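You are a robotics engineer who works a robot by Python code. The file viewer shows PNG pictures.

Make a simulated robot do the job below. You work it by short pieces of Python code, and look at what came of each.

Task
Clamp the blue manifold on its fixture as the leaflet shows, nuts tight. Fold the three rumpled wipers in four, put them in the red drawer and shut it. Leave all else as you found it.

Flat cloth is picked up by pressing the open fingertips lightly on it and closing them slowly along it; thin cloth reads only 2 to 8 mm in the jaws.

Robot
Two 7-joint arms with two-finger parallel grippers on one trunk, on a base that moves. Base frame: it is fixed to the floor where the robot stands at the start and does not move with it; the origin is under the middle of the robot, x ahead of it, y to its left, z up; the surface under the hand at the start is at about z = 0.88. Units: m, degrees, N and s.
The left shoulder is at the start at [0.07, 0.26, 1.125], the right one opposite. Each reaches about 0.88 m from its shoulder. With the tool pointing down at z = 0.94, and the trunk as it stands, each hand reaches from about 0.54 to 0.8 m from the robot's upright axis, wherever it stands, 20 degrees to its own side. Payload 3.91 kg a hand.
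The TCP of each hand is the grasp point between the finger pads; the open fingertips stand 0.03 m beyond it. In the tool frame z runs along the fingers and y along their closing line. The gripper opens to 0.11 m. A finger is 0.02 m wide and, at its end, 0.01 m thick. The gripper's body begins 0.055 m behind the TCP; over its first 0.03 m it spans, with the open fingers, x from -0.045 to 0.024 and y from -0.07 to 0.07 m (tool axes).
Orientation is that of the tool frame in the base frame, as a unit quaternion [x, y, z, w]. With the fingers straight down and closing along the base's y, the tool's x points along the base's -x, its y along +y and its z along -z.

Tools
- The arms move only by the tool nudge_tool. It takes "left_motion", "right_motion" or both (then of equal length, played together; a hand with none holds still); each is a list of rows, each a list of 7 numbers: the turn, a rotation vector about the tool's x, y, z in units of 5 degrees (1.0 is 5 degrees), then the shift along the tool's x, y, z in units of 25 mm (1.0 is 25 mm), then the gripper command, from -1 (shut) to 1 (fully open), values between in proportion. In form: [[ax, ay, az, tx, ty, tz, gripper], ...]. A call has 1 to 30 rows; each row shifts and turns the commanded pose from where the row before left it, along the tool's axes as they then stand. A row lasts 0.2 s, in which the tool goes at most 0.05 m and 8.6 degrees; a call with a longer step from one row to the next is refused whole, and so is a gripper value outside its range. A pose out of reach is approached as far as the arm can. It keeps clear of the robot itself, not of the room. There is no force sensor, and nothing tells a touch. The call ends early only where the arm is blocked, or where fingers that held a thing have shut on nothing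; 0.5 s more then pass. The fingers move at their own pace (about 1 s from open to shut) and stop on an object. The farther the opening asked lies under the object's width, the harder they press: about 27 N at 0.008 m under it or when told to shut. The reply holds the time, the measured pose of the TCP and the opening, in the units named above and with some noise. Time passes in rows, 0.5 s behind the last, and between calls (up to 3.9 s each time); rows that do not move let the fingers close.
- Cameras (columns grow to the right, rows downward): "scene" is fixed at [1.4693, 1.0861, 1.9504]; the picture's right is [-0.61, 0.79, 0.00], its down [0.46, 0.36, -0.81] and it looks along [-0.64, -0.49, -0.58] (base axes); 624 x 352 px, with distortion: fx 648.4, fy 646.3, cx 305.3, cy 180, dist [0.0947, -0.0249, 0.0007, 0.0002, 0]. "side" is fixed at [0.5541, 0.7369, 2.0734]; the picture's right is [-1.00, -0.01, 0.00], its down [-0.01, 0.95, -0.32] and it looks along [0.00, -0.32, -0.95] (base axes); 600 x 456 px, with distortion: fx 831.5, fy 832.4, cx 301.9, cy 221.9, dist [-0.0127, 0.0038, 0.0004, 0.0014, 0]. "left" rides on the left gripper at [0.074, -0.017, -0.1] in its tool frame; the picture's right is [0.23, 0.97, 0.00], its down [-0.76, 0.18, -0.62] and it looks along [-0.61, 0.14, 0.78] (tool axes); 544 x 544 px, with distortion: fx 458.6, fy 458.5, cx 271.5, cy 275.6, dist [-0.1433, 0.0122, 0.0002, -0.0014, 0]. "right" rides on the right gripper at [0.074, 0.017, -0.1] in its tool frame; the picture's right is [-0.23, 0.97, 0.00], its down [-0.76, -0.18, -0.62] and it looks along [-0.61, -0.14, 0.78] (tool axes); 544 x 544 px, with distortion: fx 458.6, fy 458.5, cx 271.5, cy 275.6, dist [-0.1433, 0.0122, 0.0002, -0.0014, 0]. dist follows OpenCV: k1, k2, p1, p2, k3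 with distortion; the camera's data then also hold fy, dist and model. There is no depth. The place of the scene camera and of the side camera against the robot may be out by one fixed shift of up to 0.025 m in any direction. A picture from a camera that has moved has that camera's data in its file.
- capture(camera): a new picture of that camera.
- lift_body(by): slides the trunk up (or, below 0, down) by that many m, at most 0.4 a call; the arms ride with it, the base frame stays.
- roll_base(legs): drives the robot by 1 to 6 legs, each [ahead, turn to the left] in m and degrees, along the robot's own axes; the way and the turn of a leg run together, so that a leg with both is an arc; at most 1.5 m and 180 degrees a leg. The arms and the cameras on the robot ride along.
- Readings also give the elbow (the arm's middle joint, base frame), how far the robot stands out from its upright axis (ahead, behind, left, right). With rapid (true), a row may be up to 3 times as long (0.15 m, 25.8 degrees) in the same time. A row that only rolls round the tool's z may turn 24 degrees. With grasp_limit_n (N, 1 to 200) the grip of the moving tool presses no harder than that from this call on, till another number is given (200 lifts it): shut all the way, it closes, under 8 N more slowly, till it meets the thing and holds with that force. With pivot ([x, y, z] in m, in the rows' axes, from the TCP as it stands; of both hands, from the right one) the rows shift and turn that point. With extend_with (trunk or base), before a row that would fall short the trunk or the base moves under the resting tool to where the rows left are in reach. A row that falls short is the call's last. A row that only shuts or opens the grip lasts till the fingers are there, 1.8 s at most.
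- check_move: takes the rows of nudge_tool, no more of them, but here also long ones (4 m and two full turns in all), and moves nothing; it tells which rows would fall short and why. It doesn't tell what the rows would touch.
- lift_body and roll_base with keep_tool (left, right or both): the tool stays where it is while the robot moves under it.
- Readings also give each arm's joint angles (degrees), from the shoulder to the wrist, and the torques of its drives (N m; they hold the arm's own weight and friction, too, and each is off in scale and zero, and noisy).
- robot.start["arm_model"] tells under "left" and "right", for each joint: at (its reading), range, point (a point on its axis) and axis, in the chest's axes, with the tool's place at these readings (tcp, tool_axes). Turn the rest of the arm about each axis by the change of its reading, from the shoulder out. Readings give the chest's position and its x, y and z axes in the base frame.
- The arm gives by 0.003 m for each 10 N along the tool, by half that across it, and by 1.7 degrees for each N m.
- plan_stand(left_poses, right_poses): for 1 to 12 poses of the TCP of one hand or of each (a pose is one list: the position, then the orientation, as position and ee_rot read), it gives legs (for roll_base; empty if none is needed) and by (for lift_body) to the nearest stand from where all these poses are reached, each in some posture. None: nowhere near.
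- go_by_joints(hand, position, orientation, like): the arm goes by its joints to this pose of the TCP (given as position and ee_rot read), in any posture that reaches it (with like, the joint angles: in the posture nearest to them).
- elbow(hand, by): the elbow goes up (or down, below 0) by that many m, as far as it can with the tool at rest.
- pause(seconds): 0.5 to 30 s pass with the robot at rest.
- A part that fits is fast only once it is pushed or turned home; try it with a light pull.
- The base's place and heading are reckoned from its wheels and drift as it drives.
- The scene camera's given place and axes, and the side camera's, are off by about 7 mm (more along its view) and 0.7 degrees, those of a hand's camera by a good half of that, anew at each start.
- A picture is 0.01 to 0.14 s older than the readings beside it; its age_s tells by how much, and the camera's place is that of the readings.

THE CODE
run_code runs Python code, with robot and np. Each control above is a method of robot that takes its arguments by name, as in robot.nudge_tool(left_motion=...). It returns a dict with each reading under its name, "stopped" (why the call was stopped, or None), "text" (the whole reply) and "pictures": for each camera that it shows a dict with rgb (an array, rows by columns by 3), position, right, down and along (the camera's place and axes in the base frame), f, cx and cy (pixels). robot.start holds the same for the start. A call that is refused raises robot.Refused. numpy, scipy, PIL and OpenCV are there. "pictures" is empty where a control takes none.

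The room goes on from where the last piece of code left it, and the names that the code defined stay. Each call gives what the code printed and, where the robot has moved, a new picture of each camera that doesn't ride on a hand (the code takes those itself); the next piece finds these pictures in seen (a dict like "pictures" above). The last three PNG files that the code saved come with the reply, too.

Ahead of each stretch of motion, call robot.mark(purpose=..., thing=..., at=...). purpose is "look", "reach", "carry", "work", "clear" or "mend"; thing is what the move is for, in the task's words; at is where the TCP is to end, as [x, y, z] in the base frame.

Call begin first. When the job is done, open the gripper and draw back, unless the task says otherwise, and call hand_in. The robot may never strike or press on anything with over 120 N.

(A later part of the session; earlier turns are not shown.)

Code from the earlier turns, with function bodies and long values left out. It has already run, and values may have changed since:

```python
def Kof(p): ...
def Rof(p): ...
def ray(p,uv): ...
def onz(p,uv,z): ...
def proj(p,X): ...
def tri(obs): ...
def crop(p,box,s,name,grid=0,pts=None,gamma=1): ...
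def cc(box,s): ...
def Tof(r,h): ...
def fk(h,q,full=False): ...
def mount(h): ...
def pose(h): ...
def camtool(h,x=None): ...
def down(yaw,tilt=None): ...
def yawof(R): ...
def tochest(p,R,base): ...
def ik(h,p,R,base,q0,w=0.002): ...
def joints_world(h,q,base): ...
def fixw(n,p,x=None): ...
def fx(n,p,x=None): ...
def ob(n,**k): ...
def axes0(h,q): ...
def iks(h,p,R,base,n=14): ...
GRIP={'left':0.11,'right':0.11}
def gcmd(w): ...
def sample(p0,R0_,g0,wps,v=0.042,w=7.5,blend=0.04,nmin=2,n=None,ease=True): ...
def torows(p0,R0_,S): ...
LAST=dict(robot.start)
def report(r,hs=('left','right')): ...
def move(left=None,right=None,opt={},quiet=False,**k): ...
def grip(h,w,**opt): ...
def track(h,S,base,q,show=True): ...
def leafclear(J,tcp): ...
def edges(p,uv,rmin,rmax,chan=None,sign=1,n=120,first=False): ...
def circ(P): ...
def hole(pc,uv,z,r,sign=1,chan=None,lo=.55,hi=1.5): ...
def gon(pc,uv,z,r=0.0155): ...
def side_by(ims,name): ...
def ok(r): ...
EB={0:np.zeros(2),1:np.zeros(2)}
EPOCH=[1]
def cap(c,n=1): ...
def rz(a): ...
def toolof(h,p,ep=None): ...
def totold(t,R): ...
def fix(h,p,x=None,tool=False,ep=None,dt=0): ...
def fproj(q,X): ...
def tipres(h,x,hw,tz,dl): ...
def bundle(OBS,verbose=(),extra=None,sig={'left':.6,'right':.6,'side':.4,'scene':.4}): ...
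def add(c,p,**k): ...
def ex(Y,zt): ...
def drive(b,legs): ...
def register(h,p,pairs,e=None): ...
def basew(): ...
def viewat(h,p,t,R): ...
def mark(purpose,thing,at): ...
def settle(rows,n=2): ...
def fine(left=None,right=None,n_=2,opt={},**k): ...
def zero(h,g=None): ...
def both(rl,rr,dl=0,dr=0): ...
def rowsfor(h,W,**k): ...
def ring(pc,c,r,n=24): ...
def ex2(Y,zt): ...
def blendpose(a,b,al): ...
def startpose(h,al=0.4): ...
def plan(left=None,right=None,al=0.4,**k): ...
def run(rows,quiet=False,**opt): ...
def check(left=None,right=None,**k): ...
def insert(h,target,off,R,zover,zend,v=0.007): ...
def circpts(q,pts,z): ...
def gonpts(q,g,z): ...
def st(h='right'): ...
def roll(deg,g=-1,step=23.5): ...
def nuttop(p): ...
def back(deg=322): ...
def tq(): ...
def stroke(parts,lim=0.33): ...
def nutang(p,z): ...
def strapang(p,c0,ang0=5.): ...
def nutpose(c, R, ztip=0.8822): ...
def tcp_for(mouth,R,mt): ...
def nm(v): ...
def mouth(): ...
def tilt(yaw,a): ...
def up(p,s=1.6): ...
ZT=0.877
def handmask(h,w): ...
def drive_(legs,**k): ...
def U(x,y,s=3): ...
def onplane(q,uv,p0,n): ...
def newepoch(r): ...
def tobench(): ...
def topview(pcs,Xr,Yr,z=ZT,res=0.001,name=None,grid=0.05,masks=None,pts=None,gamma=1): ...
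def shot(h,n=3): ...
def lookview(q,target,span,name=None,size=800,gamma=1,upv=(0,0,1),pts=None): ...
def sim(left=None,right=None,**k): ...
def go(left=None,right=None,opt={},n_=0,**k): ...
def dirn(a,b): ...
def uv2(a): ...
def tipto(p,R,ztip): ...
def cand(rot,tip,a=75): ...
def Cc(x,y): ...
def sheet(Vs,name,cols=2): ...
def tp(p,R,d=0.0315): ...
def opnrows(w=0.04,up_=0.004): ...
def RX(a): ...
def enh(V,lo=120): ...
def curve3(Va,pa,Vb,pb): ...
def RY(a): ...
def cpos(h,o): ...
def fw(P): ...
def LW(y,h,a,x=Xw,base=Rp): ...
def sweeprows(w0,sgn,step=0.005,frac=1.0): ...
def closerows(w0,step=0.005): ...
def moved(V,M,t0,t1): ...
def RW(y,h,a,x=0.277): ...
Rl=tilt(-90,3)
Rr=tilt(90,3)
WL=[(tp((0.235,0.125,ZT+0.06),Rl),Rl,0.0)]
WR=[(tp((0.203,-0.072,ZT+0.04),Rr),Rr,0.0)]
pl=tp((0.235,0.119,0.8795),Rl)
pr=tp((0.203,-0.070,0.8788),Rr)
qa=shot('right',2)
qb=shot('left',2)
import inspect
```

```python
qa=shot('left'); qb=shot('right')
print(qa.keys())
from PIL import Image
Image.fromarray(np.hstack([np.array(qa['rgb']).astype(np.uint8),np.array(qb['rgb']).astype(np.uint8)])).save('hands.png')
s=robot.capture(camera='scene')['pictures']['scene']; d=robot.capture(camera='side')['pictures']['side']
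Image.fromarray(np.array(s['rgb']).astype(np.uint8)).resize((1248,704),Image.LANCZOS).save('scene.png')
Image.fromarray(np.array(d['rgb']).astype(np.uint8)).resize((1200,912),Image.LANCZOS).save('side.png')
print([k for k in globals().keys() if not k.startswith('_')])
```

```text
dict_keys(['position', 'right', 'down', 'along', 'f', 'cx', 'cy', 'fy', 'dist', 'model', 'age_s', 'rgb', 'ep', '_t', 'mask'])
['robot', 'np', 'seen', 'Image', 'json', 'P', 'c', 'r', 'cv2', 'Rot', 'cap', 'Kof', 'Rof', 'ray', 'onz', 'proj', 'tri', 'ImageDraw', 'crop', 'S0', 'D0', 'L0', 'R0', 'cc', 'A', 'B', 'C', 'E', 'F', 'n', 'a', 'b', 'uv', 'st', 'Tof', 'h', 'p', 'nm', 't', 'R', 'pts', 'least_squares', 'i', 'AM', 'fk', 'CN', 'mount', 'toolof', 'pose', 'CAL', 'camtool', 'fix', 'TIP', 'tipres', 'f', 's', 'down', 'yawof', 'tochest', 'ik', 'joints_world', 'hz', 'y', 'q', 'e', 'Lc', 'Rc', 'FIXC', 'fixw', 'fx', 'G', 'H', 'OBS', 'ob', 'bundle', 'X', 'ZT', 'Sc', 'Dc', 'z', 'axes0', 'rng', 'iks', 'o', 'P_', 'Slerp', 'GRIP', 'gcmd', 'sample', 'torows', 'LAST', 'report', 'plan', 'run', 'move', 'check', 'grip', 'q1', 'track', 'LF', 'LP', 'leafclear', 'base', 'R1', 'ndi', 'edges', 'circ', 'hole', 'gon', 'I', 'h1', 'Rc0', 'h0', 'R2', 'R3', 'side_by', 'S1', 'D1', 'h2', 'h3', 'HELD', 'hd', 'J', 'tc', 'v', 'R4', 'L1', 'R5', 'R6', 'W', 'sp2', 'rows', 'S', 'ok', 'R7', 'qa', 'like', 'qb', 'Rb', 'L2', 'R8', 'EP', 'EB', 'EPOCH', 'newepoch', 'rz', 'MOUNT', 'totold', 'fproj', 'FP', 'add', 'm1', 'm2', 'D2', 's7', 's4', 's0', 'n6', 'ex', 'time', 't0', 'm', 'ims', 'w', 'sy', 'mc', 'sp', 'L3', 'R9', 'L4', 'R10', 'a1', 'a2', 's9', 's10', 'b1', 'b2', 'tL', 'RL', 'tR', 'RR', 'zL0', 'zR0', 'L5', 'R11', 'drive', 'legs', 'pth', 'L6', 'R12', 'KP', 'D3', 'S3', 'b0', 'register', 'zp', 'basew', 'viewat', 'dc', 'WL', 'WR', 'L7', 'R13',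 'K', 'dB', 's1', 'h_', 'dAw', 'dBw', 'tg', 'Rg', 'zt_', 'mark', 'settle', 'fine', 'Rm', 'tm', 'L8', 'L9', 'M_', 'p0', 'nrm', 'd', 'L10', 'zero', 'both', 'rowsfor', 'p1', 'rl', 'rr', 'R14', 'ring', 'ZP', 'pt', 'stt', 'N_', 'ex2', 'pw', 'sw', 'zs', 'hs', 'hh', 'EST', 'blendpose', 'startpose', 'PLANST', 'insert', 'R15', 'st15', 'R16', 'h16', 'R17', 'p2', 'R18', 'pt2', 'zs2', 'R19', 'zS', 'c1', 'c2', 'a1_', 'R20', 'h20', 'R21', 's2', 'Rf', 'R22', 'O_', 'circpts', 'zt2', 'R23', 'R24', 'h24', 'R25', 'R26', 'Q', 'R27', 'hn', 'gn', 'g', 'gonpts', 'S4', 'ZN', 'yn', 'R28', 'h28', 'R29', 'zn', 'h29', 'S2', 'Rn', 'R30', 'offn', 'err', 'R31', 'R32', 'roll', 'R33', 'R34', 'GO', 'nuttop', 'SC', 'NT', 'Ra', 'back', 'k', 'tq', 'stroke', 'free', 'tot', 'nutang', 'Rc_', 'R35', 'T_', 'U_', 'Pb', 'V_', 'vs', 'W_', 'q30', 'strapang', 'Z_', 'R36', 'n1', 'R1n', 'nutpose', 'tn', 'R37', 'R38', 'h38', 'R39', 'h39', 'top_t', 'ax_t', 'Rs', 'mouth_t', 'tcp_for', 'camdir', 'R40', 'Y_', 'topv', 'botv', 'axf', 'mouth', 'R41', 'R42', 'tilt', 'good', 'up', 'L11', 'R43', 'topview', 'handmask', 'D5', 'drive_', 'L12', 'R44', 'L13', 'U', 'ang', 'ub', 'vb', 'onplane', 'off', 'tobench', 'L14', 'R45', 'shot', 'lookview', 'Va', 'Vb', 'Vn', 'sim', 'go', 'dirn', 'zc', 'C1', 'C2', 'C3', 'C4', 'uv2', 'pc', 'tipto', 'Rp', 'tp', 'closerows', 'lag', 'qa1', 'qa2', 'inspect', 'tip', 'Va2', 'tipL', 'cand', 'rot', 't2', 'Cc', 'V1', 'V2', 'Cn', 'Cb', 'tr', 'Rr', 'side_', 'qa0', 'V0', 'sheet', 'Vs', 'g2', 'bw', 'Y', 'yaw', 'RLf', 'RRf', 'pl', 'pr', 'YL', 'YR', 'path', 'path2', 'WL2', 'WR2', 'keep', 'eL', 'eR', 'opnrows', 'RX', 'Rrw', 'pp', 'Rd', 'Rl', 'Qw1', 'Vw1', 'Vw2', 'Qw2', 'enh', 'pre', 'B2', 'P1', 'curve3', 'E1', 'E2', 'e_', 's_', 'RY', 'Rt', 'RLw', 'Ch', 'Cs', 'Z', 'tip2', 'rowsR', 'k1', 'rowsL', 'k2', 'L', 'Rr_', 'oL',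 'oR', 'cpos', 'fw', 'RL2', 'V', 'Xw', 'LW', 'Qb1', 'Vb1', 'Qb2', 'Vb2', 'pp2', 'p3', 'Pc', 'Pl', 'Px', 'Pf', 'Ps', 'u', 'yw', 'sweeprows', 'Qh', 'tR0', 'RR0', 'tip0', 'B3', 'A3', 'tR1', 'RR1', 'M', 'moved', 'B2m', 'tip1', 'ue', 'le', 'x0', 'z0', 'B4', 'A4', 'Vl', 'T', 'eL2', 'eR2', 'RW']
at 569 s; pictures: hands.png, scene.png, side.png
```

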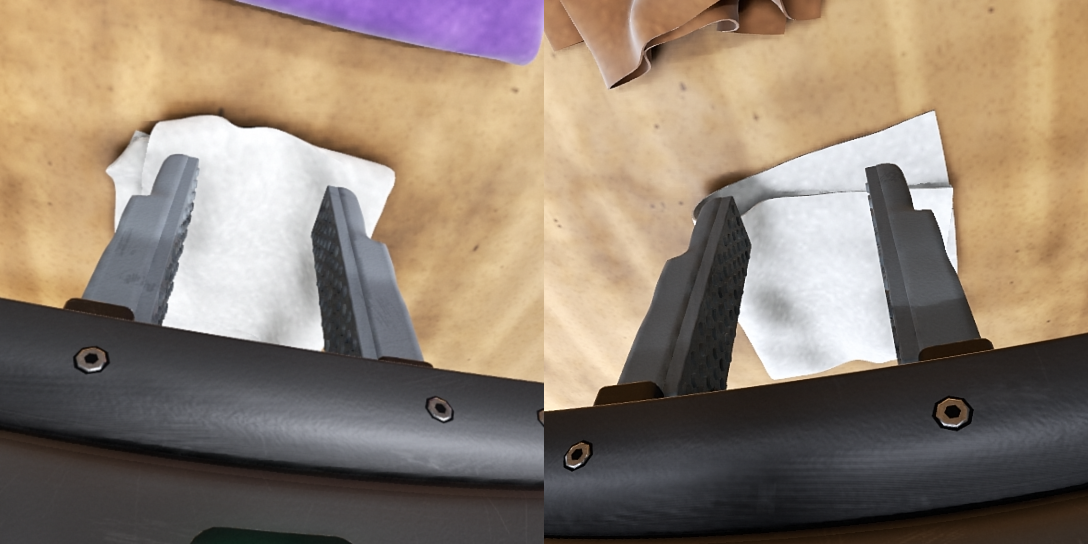

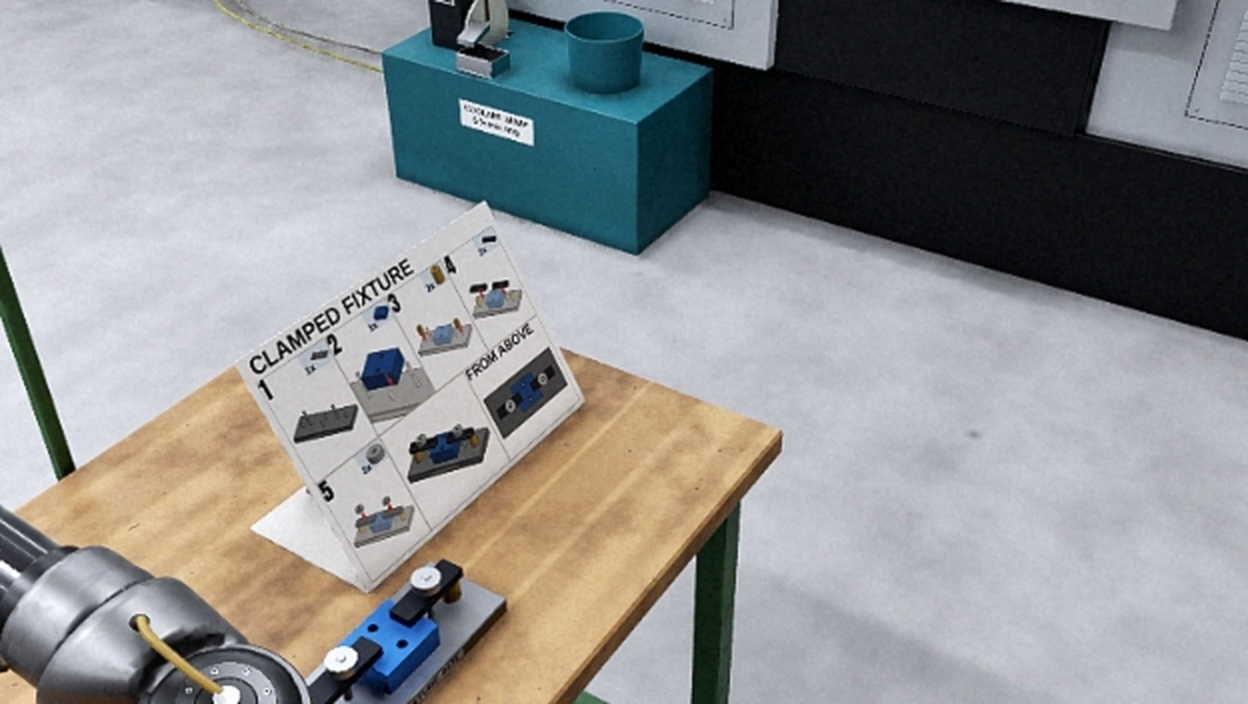

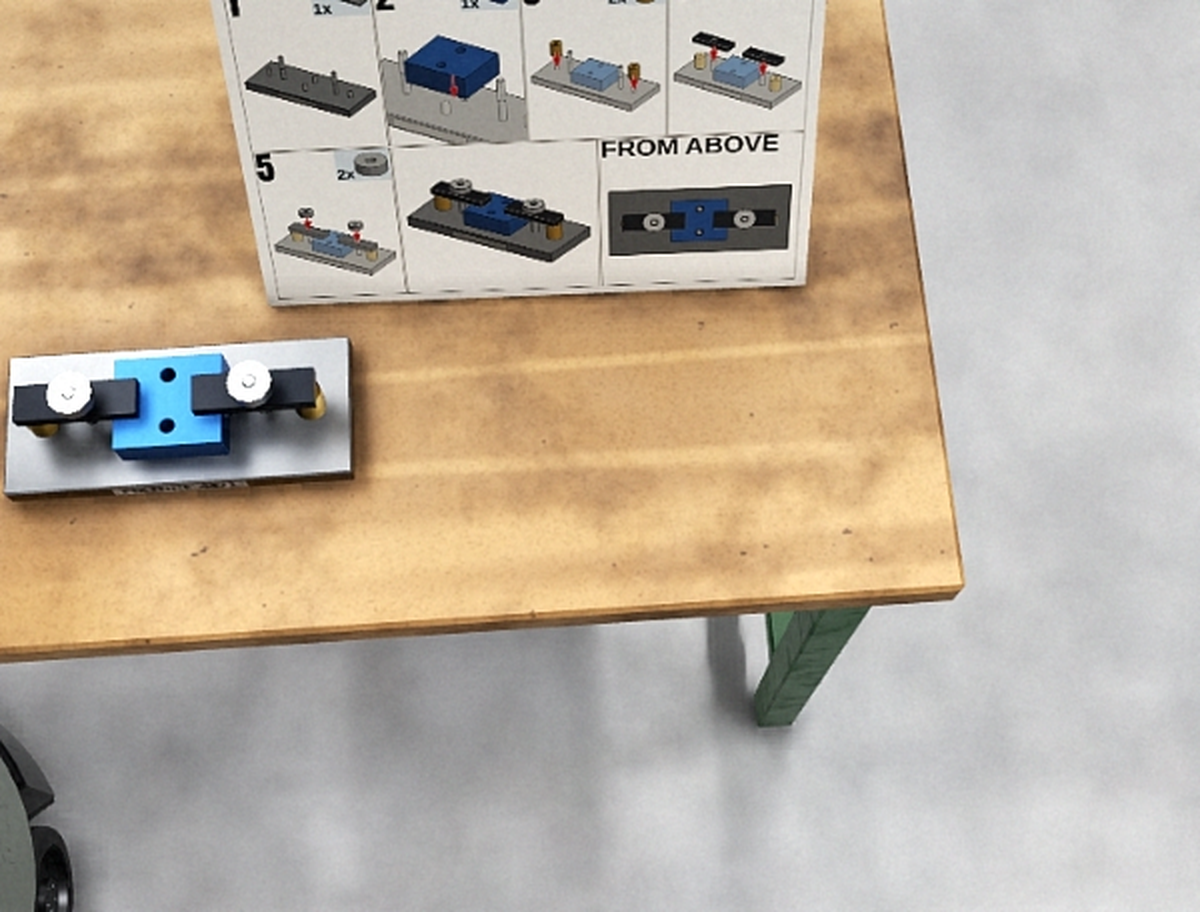

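```python
for nm in ['L0','R0','L11','R43','L12','R44','L13','L14','R45']:
    q=globals()[nm]
    try:
        print(nm, np.round(q['position'],3), np.round(q['along'],2), q.get('ep'))
    except Exception as e: print(nm,e)
ims=[np.array(up(globals()[nm],1.0)) if True else None for nm in ['L12','R44','L13','L14']]
print([i.shape for i in ims])
print(LAST.keys())
```

```text
L0 [0.266 0.472 1.173] [ 0.61  0.14 -0.78] 0
R0 [0.238 0.076 1.231] [ 0.61 -0.14 -0.78] 0
L11 [1.161 0.617 1.196] [ 0.07 -0.98 -0.18] 5
R43 [0.718 0.348 1.196] [ 0.98  0.01 -0.18] 5
L12 [0.974 1.232 1.195] [ 0.98 -0.08 -0.18] 6
R44 [1.172 0.751 1.196] [ 0.14  0.97 -0.18] 6
L13 [1.039 1.232 1.168] [ 0.64 -0.72 -0.28] 6
L14 [1.767 0.418 1.168] [-0.83 -0.48 -0.27] 8
R45 [1.271 0.38  1.196] [ 0.93 -0.33 -0.18] 8
[(410, 544, 3), (410, 544, 3), (410, 544, 3), (410, 544, 3)]
dict_keys(['stopped', 'text', 'time_s', 'left_position', 'left_ee_rot', 'left_grip_width', 'left_joint angles', 'left_joint torques', 'left_elbow', 'right_position', 'right_ee_rot', 'right_grip_width', 'right_joint angles', 'right_joint torques', 'right_elbow', 'trunk travel left (down, up)', 'robot x, y, heading', 'stands out', 'chest position', 'chest axes', 'pictures', 'arm_model', "right joints allow a turn about the tool's z of", "left joints allow a turn about the tool's z of", 'stopped in leg 1', 'cut short'])
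at 569 s; pictures: none, as the robot has not moved
```

```python
ims=[np.array(up(globals()[nm],1.0)).astype(np.uint8) for nm in ['L12','R44','L13','L14','L11','R45']]
Image.fromarray(np.vstack([np.hstack(ims[:2]),np.hstack(ims[2:4]),np.hstack(ims[4:6])])).save('old.png')
for k in ['stands out','trunk travel left (down, up)','chest position','robot x, y, heading']: print(k,LAST[k])
print(EPOCH, EB)
```

```text
stands out [0.51, 0.28, 0.49, 0.34]
trunk travel left (down, up) [-0.789, 0.151]
chest position [1.4329, 0.7054, 1.279]
robot x, y, heading [1.4306, 0.7052, -83.7]
[9] {0: array([0., 0.]), 1: array([0., 0.]), 2: array([0.0012, 0.0015]), 3: array([0.0169, 0.3138]), 4: array([0.0181, 0.3125]), 5: array([0.7111, 0.8152]), 6: array([0.7133, 0.8154]), 7: array([1.4226, 0.8188]), 8: array([1.4226, 0.8188]), 9: array([1.4306, 0.7051])}
at 569 s; pictures: old.png
```

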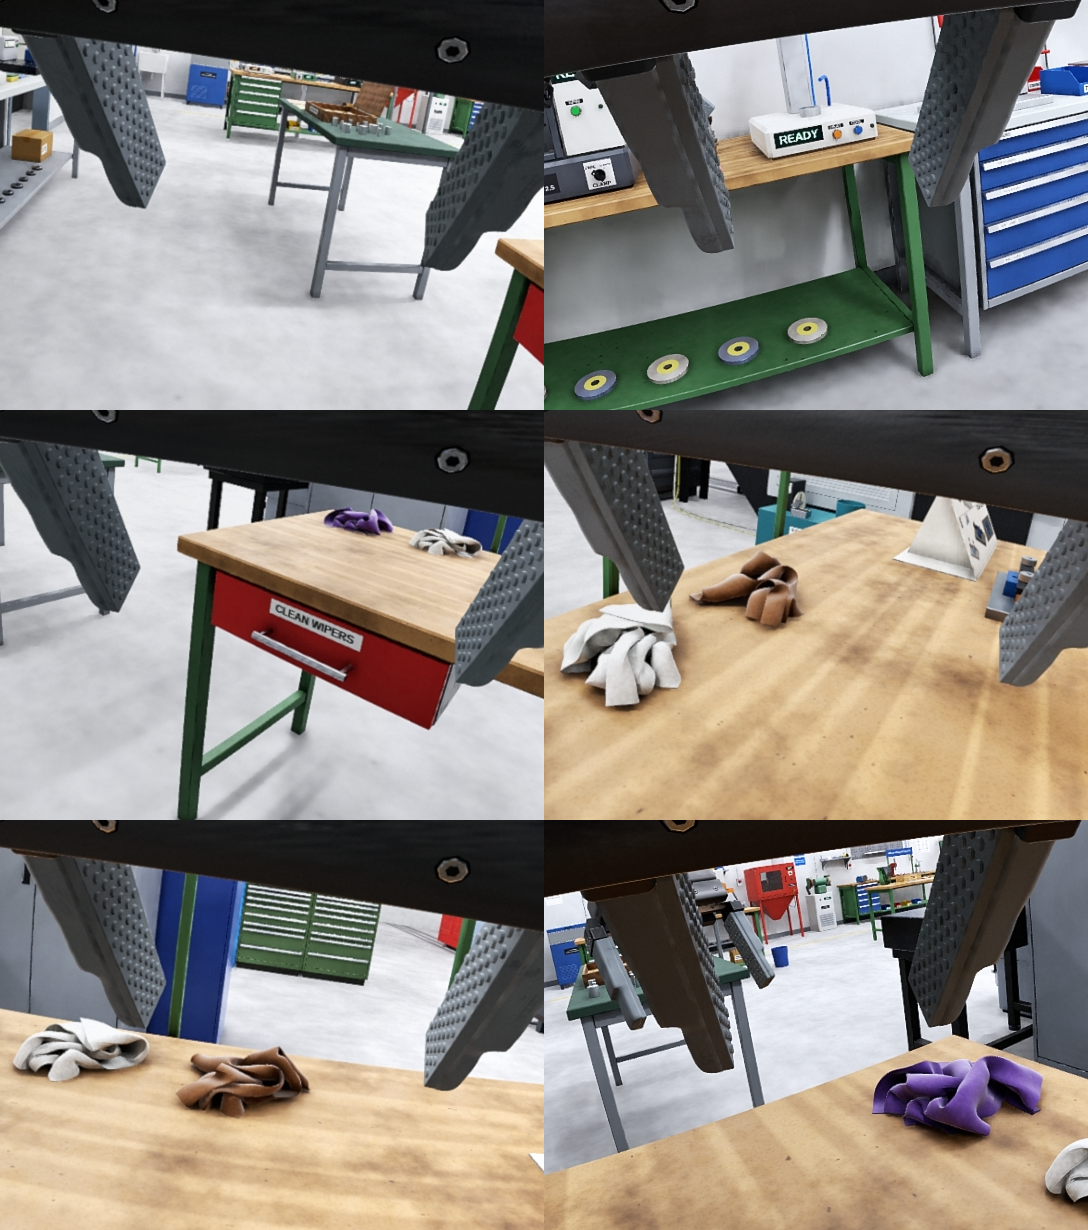

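```python
topview([qa],(0.10,0.38),(-0.10,0.20),z=0.884,res=0.0004,name='wl.png',grid=0.02,gamma=3)
topview([qb],(0.10,0.38),(-0.16,0.14),z=0.882,res=0.0004,name='wr.png',grid=0.02,gamma=3)
```

```text
at 569 s; pictures: wl.png, wr.png
```

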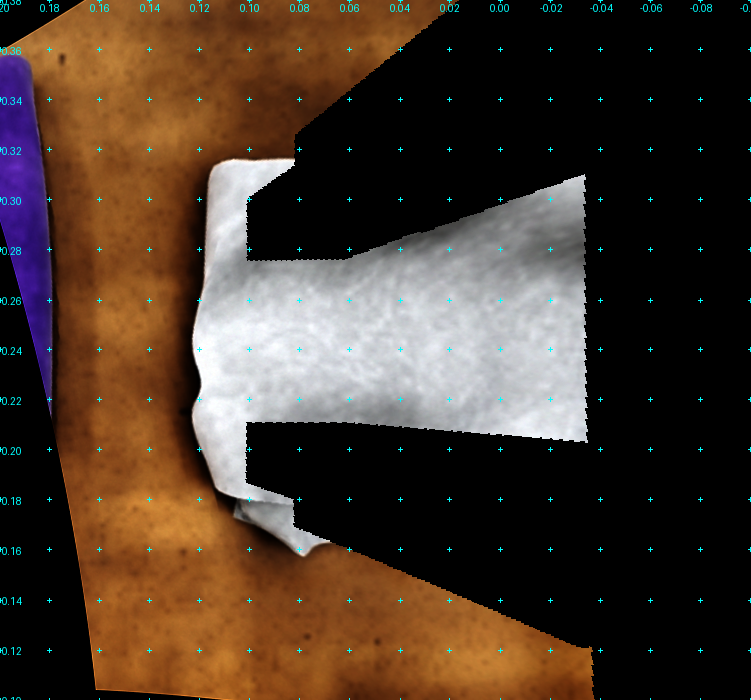

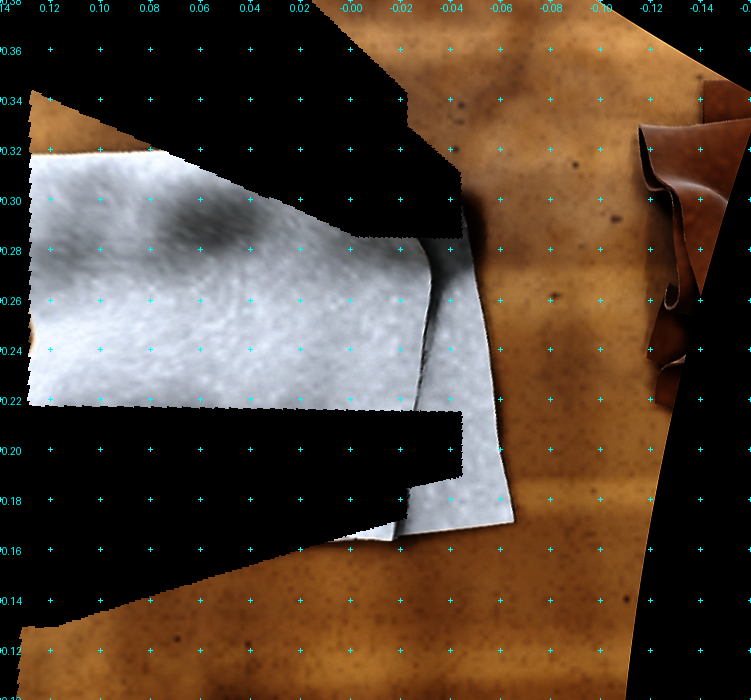

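```python
qa=shot('left',12); qb=shot('right',12)
V1=lookview(qa,(0.175,0.09,0.885),0.08,size=700,gamma=3,upv=(1,0,0))
V2=lookview(qb,(0.175,-0.02,0.882),0.13,size=700,gamma=3,upv=(1,0,0))
sheet([V1,V2],'z.png',2)
print(qa['position'],qb['position'])
```

```text
[0.2227 0.2195 1.1079] [ 0.2134 -0.1666  1.1088]
at 569 s; pictures: z.png
```

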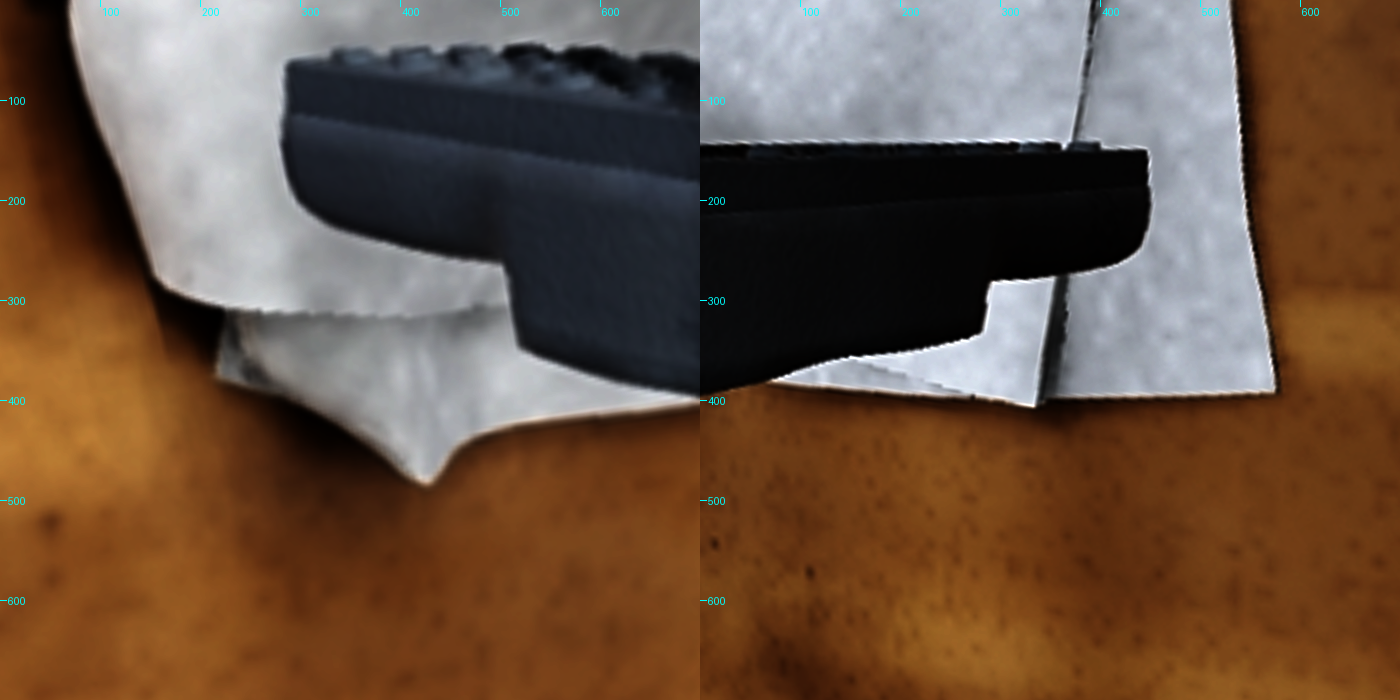

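```python
def isq(o): return isinstance(o,dict) and 'rgb' in o and 'position' in o
for k,v in list(globals().items()):
    if k.startswith('_'): continue
    if isq(v) and v.get('ep')==9: print(k,np.round(v['position'],3),np.round(v['along'],2),v.get('_t'))
    elif isinstance(v,(list,tuple)) and len(v) and all(isq(x) for x in v):
        for i,x in enumerate(v): print(k,i,np.round(x['position'],3),np.round(x['along'],2),x.get('ep'),x.get('_t'))
import os,glob
fs=sorted(glob.glob('*.png'),key=os.path.getmtime); print(os.getcwd(),fs[-60:])
```

```text
qa [0.223 0.219 1.108] [ 0.14 -0.65 -0.75] (array([1.6628, 0.3648, 1.0112]), array([[ 0.9937,  0.0992, -0.0518],
       [ 0.099 , -0.9951, -0.0066],
       [-0.0522,  0.0014, -0.9986]]))
qb [ 0.213 -0.167  1.109] [ 0.14  0.65 -0.74] (array([1.4318, 0.3434, 1.0206]), array([[-0.9935, -0.1016,  0.0506],
       [-0.1015,  0.9948,  0.0036],
       [-0.0507, -0.0016, -0.9987]]))
qa1 [0.609 0.326 1.027] [-0.22 -0.38 -0.9 ] (array([1.8402, 0.0358, 0.9126]), array([[ 0.7089, -0.6856,  0.1652],
       [-0.6672, -0.7279, -0.1579],
       [ 0.2285,  0.0017, -0.9735]]))
qa2 [0.607 0.325 1.027] [-0.22 -0.38 -0.9 ] (array([1.8393, 0.0363, 0.9126]), array([[ 0.7098, -0.6855,  0.1622],
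       [-0.6657, -0.7281, -0.1634],
       [ 0.2302,  0.008 , -0.9731]]))
qa0 [ 0.288 -0.045  1.049] [0.72 0.58 0.39] (array([1.5572, 0.2132, 1.0935]), array([[-0.2105,  0.6   ,  0.7718],
       [ 0.1587,  0.8   , -0.5786],
       [-0.9646,  0.0007, -0.2636]]))
Vs 0 [ 0.288 -0.045  1.049] [0.76 0.64 0.13] None None
Vs 1 [0.362 0.128 1.444] [ 0.11 -0.19 -0.97] None None
Vs 2 [ 0.288 -0.045  1.049] [0.76 0.64 0.13] None None
Vs 3 [0.362 0.128 1.444] [ 0.11 -0.19 -0.97] None None
Vs 4 [ 0.288 -0.045  1.049] [0.76 0.64 0.13] None None
Vs 5 [0.362 0.128 1.444] [ 0.11 -0.19 -0.97] None None
Qw1 [ 0.402 -0.201  1.151] [ 0.57  0.46 -0.68] (array([1.3971, 0.1016, 1.0703]), array([[-0.8201,  0.5606,  0.1151],
       [ 0.5549,  0.8281, -0.0797],
       [-0.14  , -0.0015, -0.9902]]))
Qw2 [0.45  0.124 1.165] [ 0.44 -0.53 -0.73] (array([1.6076, 0.0936, 1.0698]), array([[ 0.9021,  0.4314,  0.0131],
       [ 0.4292, -0.8933, -0.1332],
       [-0.0458,  0.1258, -0.991 ]]))
Qb1 [ 0.406 -0.457  1.161] [ 0.52  0.51 -0.68] (array([1.1478, 0.077 , 1.0798]), array([[-0.8644,  0.4874,  0.1237],
       [ 0.4825,  0.8732, -0.0689],
       [-0.1416,  0.0001, -0.9899]]))
Qb2 [ 0.41  -0.044  1.145] [ 0.43 -0.7  -0.57] (array([1.4154, 0.1142, 1.0695]), array([[ 0.9187,  0.3511, -0.1808],
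       [ 0.3057, -0.9221, -0.237 ],
       [-0.25  ,  0.1625, -0.9545]]))
Qh [0.274 0.194 1.147] [ 0.45 -0.88  0.14] (array([1.6116, 0.2682, 1.16  ]), array([[ 0.4584,  0.417 , -0.7848],
       [ 0.2083, -0.9089, -0.3612],
       [-0.864 ,  0.0021, -0.5036]]))
/workdir/runs/start0 ['l.png', 'r.png', 's.png', 'c.png', 'a.png', 'b.png', 'hands.png', 'scene.png', 'side.png', 'old.png', 'wl.png', 'wr.png', 'z.png']
at 569 s; pictures: none, as the robot has not moved
```

```python
R=tilt(-90,25)
print(tipto((0,0),R,0.88), tp(np.array([0,0,0.88]),R))
R=RX(3)@down(179.5); print(tipto((0,0),R,0.88), tp(np.array([0,0,0.88]),R)); print(np.round(R,3))
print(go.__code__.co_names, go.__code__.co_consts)
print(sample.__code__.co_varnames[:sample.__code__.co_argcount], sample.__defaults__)
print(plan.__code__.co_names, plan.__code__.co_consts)
print(GRIP)
RLp=tilt(-90,25); RRs=down(179.5)
WLp=[(tp(np.array([0.160,0.082,ZT+0.05]),RLp),RLp,0.0)]
WRp=[(tp(np.array([0.225,-0.026,ZT+0.05]),RRs),RRs,0.042)]
print(sim(WLp,WRp))
```

```text
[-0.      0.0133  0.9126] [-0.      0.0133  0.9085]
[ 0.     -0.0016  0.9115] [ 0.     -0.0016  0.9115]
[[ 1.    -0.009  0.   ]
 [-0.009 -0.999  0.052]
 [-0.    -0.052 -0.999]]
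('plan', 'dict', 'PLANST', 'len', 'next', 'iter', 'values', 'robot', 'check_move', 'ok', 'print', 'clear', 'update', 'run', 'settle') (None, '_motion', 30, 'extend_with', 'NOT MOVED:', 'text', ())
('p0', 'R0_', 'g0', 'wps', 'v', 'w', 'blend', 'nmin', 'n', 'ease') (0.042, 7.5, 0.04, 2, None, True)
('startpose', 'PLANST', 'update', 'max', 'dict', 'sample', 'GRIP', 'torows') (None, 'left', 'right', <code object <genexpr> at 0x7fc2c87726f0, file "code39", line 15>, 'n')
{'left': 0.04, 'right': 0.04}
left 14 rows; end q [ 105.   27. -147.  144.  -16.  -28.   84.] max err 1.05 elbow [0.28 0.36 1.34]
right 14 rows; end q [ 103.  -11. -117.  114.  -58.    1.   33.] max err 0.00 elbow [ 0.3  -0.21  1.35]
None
at 569 s; pictures: none, as the robot has not moved
```

```python
mark('mend','white wiper',WRp[0][0])
go(WLp,WRp)
qa2=shot('left',8); qb2=shot('right',8)
V0=lookview(qa,(0.17,0.08,0.885),0.12,size=600,gamma=3,upv=(1,0,0))
V1=lookview(qa2,(0.17,0.08,0.885),0.12,size=600,gamma=3,upv=(1,0,0))
V2=lookview(qb2,(0.17,0.06,0.885),0.14,size=600,gamma=3,upv=(0,0,1))
V3=lookview(qb2,(0.2,-0.02,0.885),0.2,size=600,gamma=3,upv=(0,0,1))
sheet([V0,V1,V2,V3],'z.png',2)
Image.fromarray(np.hstack([np.array(qa2['rgb']).astype(np.uint8),np.array(qb2['rgb']).astype(np.uint8)])).save('hands.png')
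```

```text
NOT MOVED: left hand would fall short: row 9, 11, 13 (row 9: joint 3, 4 at its end (1 is at the shoulder); short by 0.009 m and 2.0 degrees; the last pose is in reach with the trunk moved by 0.05 m; with extend_with the robot looks for a place from which the rows are in reach)
at 569 s; pictures: scene, side, z.png, hands.png
```

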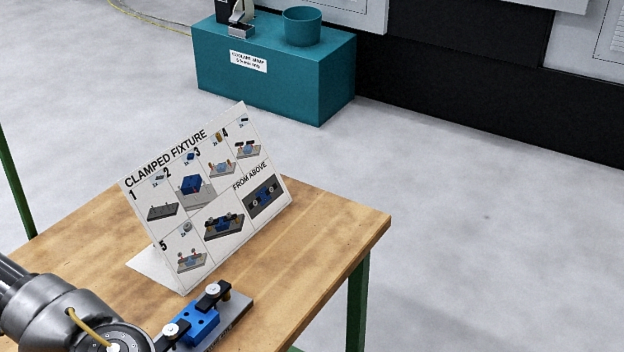

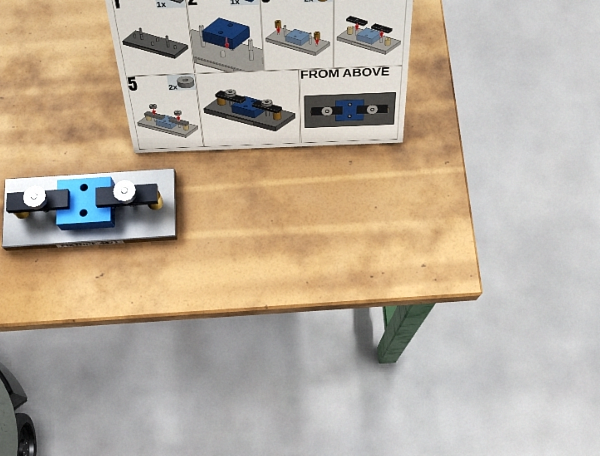

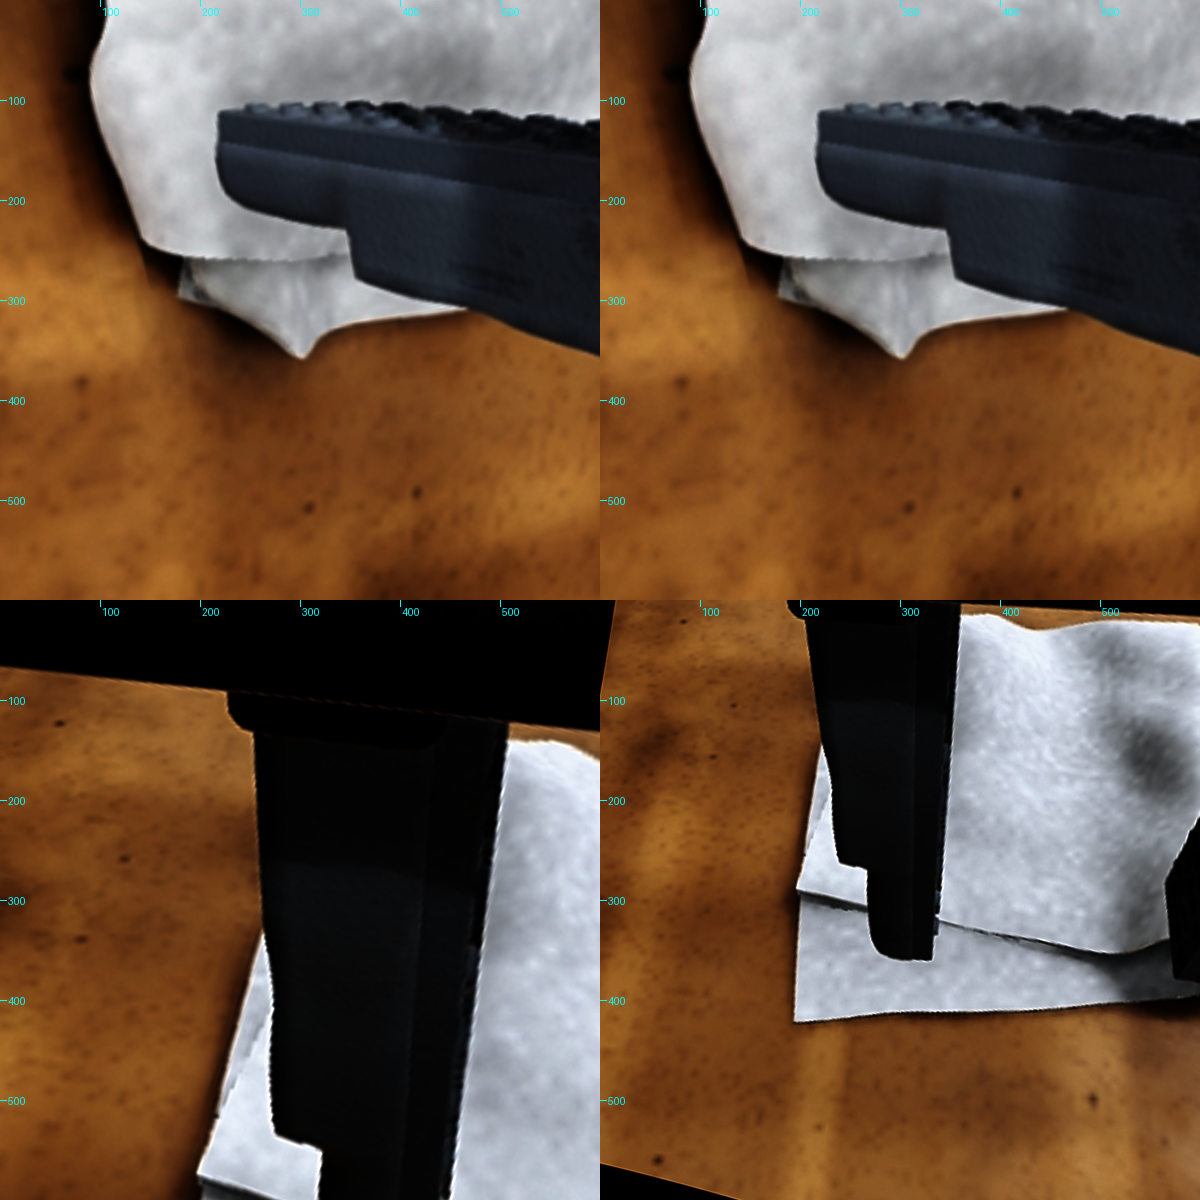

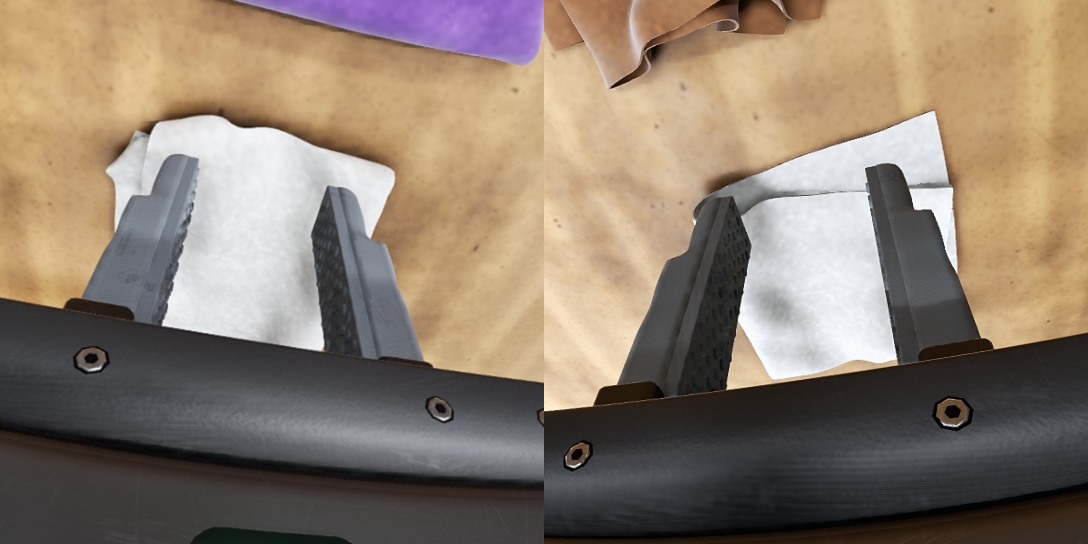

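```python
mark('mend','white wiper',WRp[0][0])
drive_([[-0.09,0]])
print(basew()); print(pose('left')[0],pose('right')[0])
print(sim(WLp,WRp))
```

```text
t 570.4 stopped: None base [1.4233, 0.7988, -83.9] chest z 1.279
  left [0.148  0.1408 1.0101] yaw -90.0 z [-0.001 -0.052 -0.999] w 0.0403 q [110.0, 27.7, -119.9, 139.1, -60.5, -3.8, 105.3] tq [15.68, -1.96, 4.22, -0.96, 0.03, 0.03, -0.15] elb [1.877, 0.439, 1.3829]
  right [ 0.1458 -0.091   1.0193] yaw 90.1 z [-0.     0.05  -0.999] w 0.0397 q [106.7, 3.7, -108.7, 127.1, -63.7, 1.5, 121.7] tq [17.67, -0.1, 6.53, -0.51, 0.23, -0.02, 0.01] elb [1.217, 0.332, 1.379]
(np.float64(-0.22072740980429795), np.float64(-0.05357264257843919), np.float64(0.3235834670305593), 1.279)
(np.float64(-0.22072740980429795), np.float64(-0.05357264257843919), np.float64(0.3235834670305593), 1.279)
[0.148  0.1408 1.0101] [ 0.1458 -0.091   1.0193]
left 14 rows; end q [  94.   39. -117.  131.  -43.  -12.   82.] max err 0.00 elbow [0.16 0.43 1.29]
right 14 rows; end q [ 105.   -9. -123.   97.  -53.   10.   17.] max err 0.00 elbow [ 0.21 -0.22  1.36]
None
at 570 s; pictures: scene, side
```

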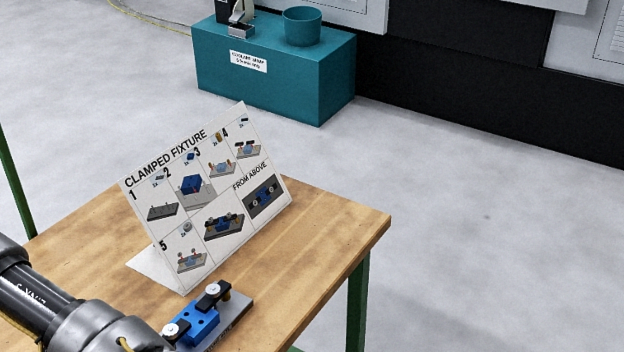

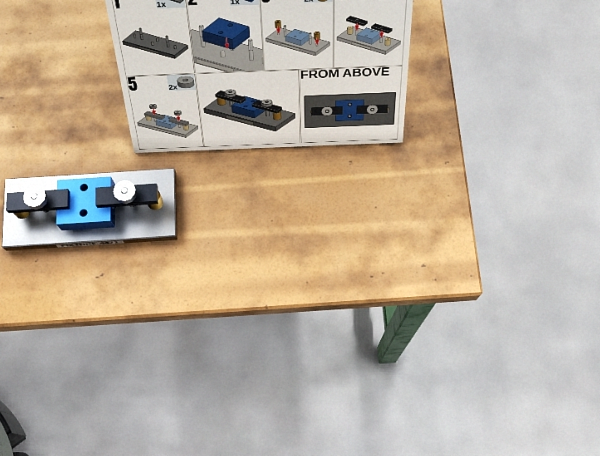

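```python
qa3=shot('left',10); qb3=shot('right',10)
V0=lookview(qa,(0.17,0.08,0.885),0.12,size=600,gamma=3,upv=(1,0,0))
V1=lookview(qa3,(0.17,0.08,0.885),0.12,size=600,gamma=3,upv=(1,0,0))
V2=lookview(qb3,(0.17,0.06,0.885),0.14,size=600,gamma=3,upv=(1,0,0))
V3=lookview(qb3,(0.18,-0.02,0.885),0.14,size=600,gamma=3,upv=(1,0,0))
sheet([V0,V1,V2,V3],'z.png',2)
Image.fromarray(np.hstack([np.array(qa3['rgb']).astype(np.uint8),np.array(qb3['rgb']).astype(np.uint8)])).save('hands.png')
topview([qa3],(0.10,0.38),(-0.10,0.20),z=0.877,res=0.0004,name='wl.png',grid=0.02,gamma=3)
```

```text
at 570 s; pictures: z.png, hands.png, wl.png
```

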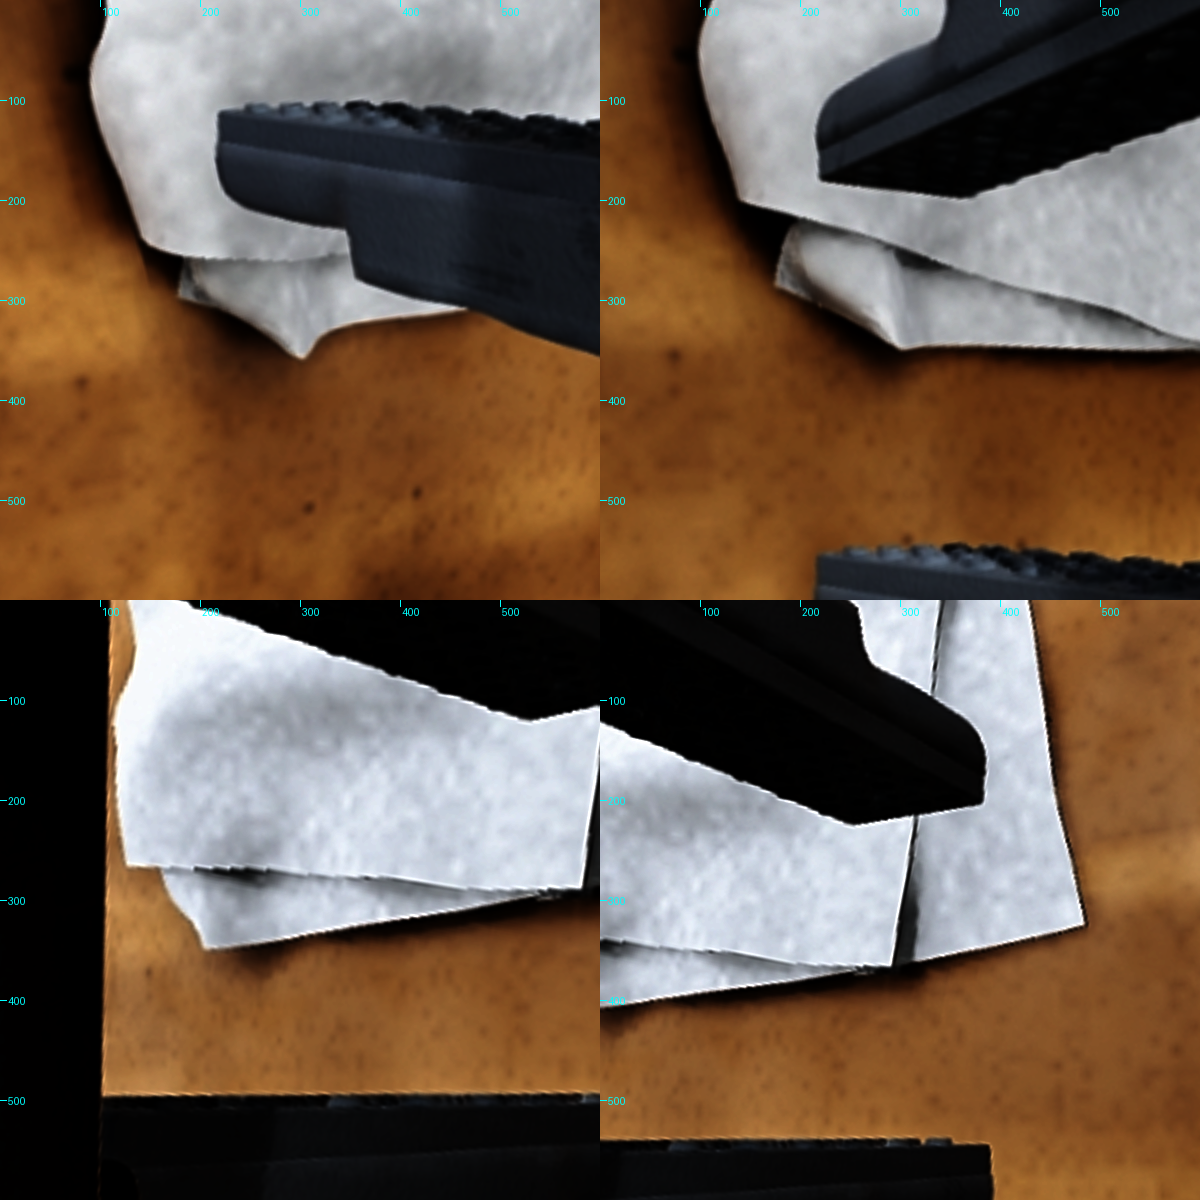

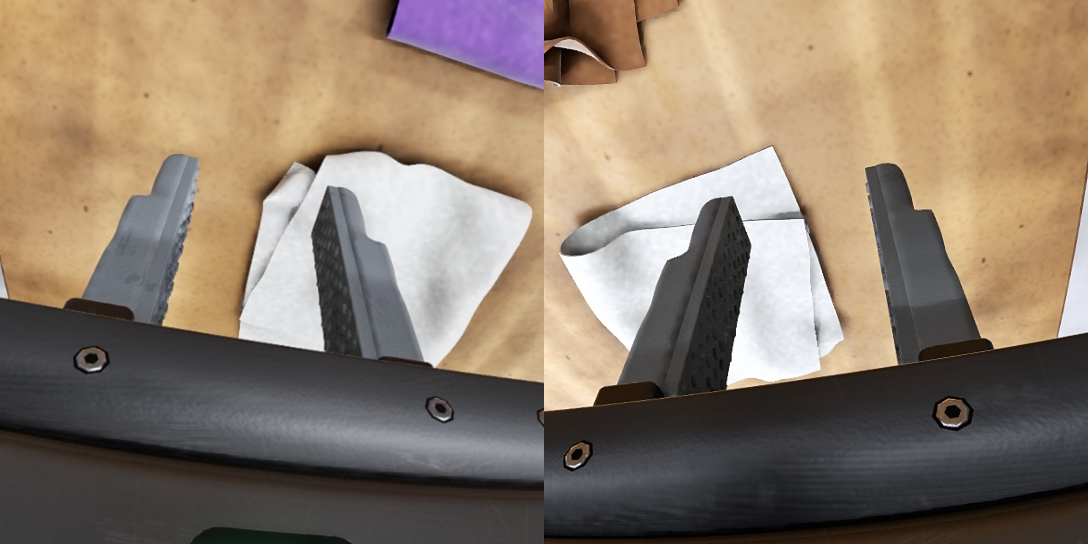

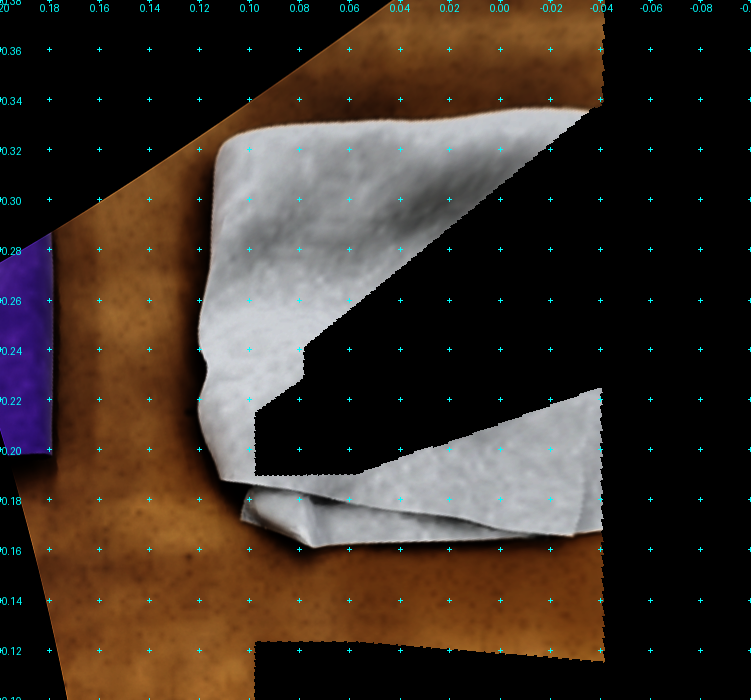

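```python
print('ear',tri([(V0,(301,357)),(V1,(302,349)),(V2,(205,348))]))
print('outer end',tri([(V0,(146,244)),(V1,(140,200)),(V2,(127,265))]))
print('low pt',tri([(V0,(178,296)),(V1,(176,286))]))
print('spot',tri([(V0,(81,381)),(V1,(74,355))]), onz(V0,(81,381),ZT), onz(V1,(74,355),ZT))
V4=lookview(qa3,(0.17,-0.02,0.885),0.12,size=600,gamma=3,upv=(1,0,0))
V5=lookview(qb,(0.18,-0.02,0.885),0.14,size=600,gamma=3,upv=(1,0,0))
V6=lookview(qb3,(0.29,-0.03,0.89),0.14,size=600,gamma=3,upv=(0,0,1))
sheet([V3,V4,V5,V6],'z.png',2)
```

```text
ear (array([0.1599, 0.0845, 0.8927]), [0.0005, 0.0006, 0.0002])
outer end (array([0.1849, 0.1177, 0.8916]), [0.001, 0.0008, 0.0006])
low pt (array([0.172 , 0.1035, 0.8773]), [0.0002, 0.0002])
spot (array([0.1575, 0.1241, 0.8765]), [0.0003, 0.0003]) [0.1576 0.124  0.877 ] [0.1575 0.1246 0.877 ]
at 570 s; pictures: z.png
```

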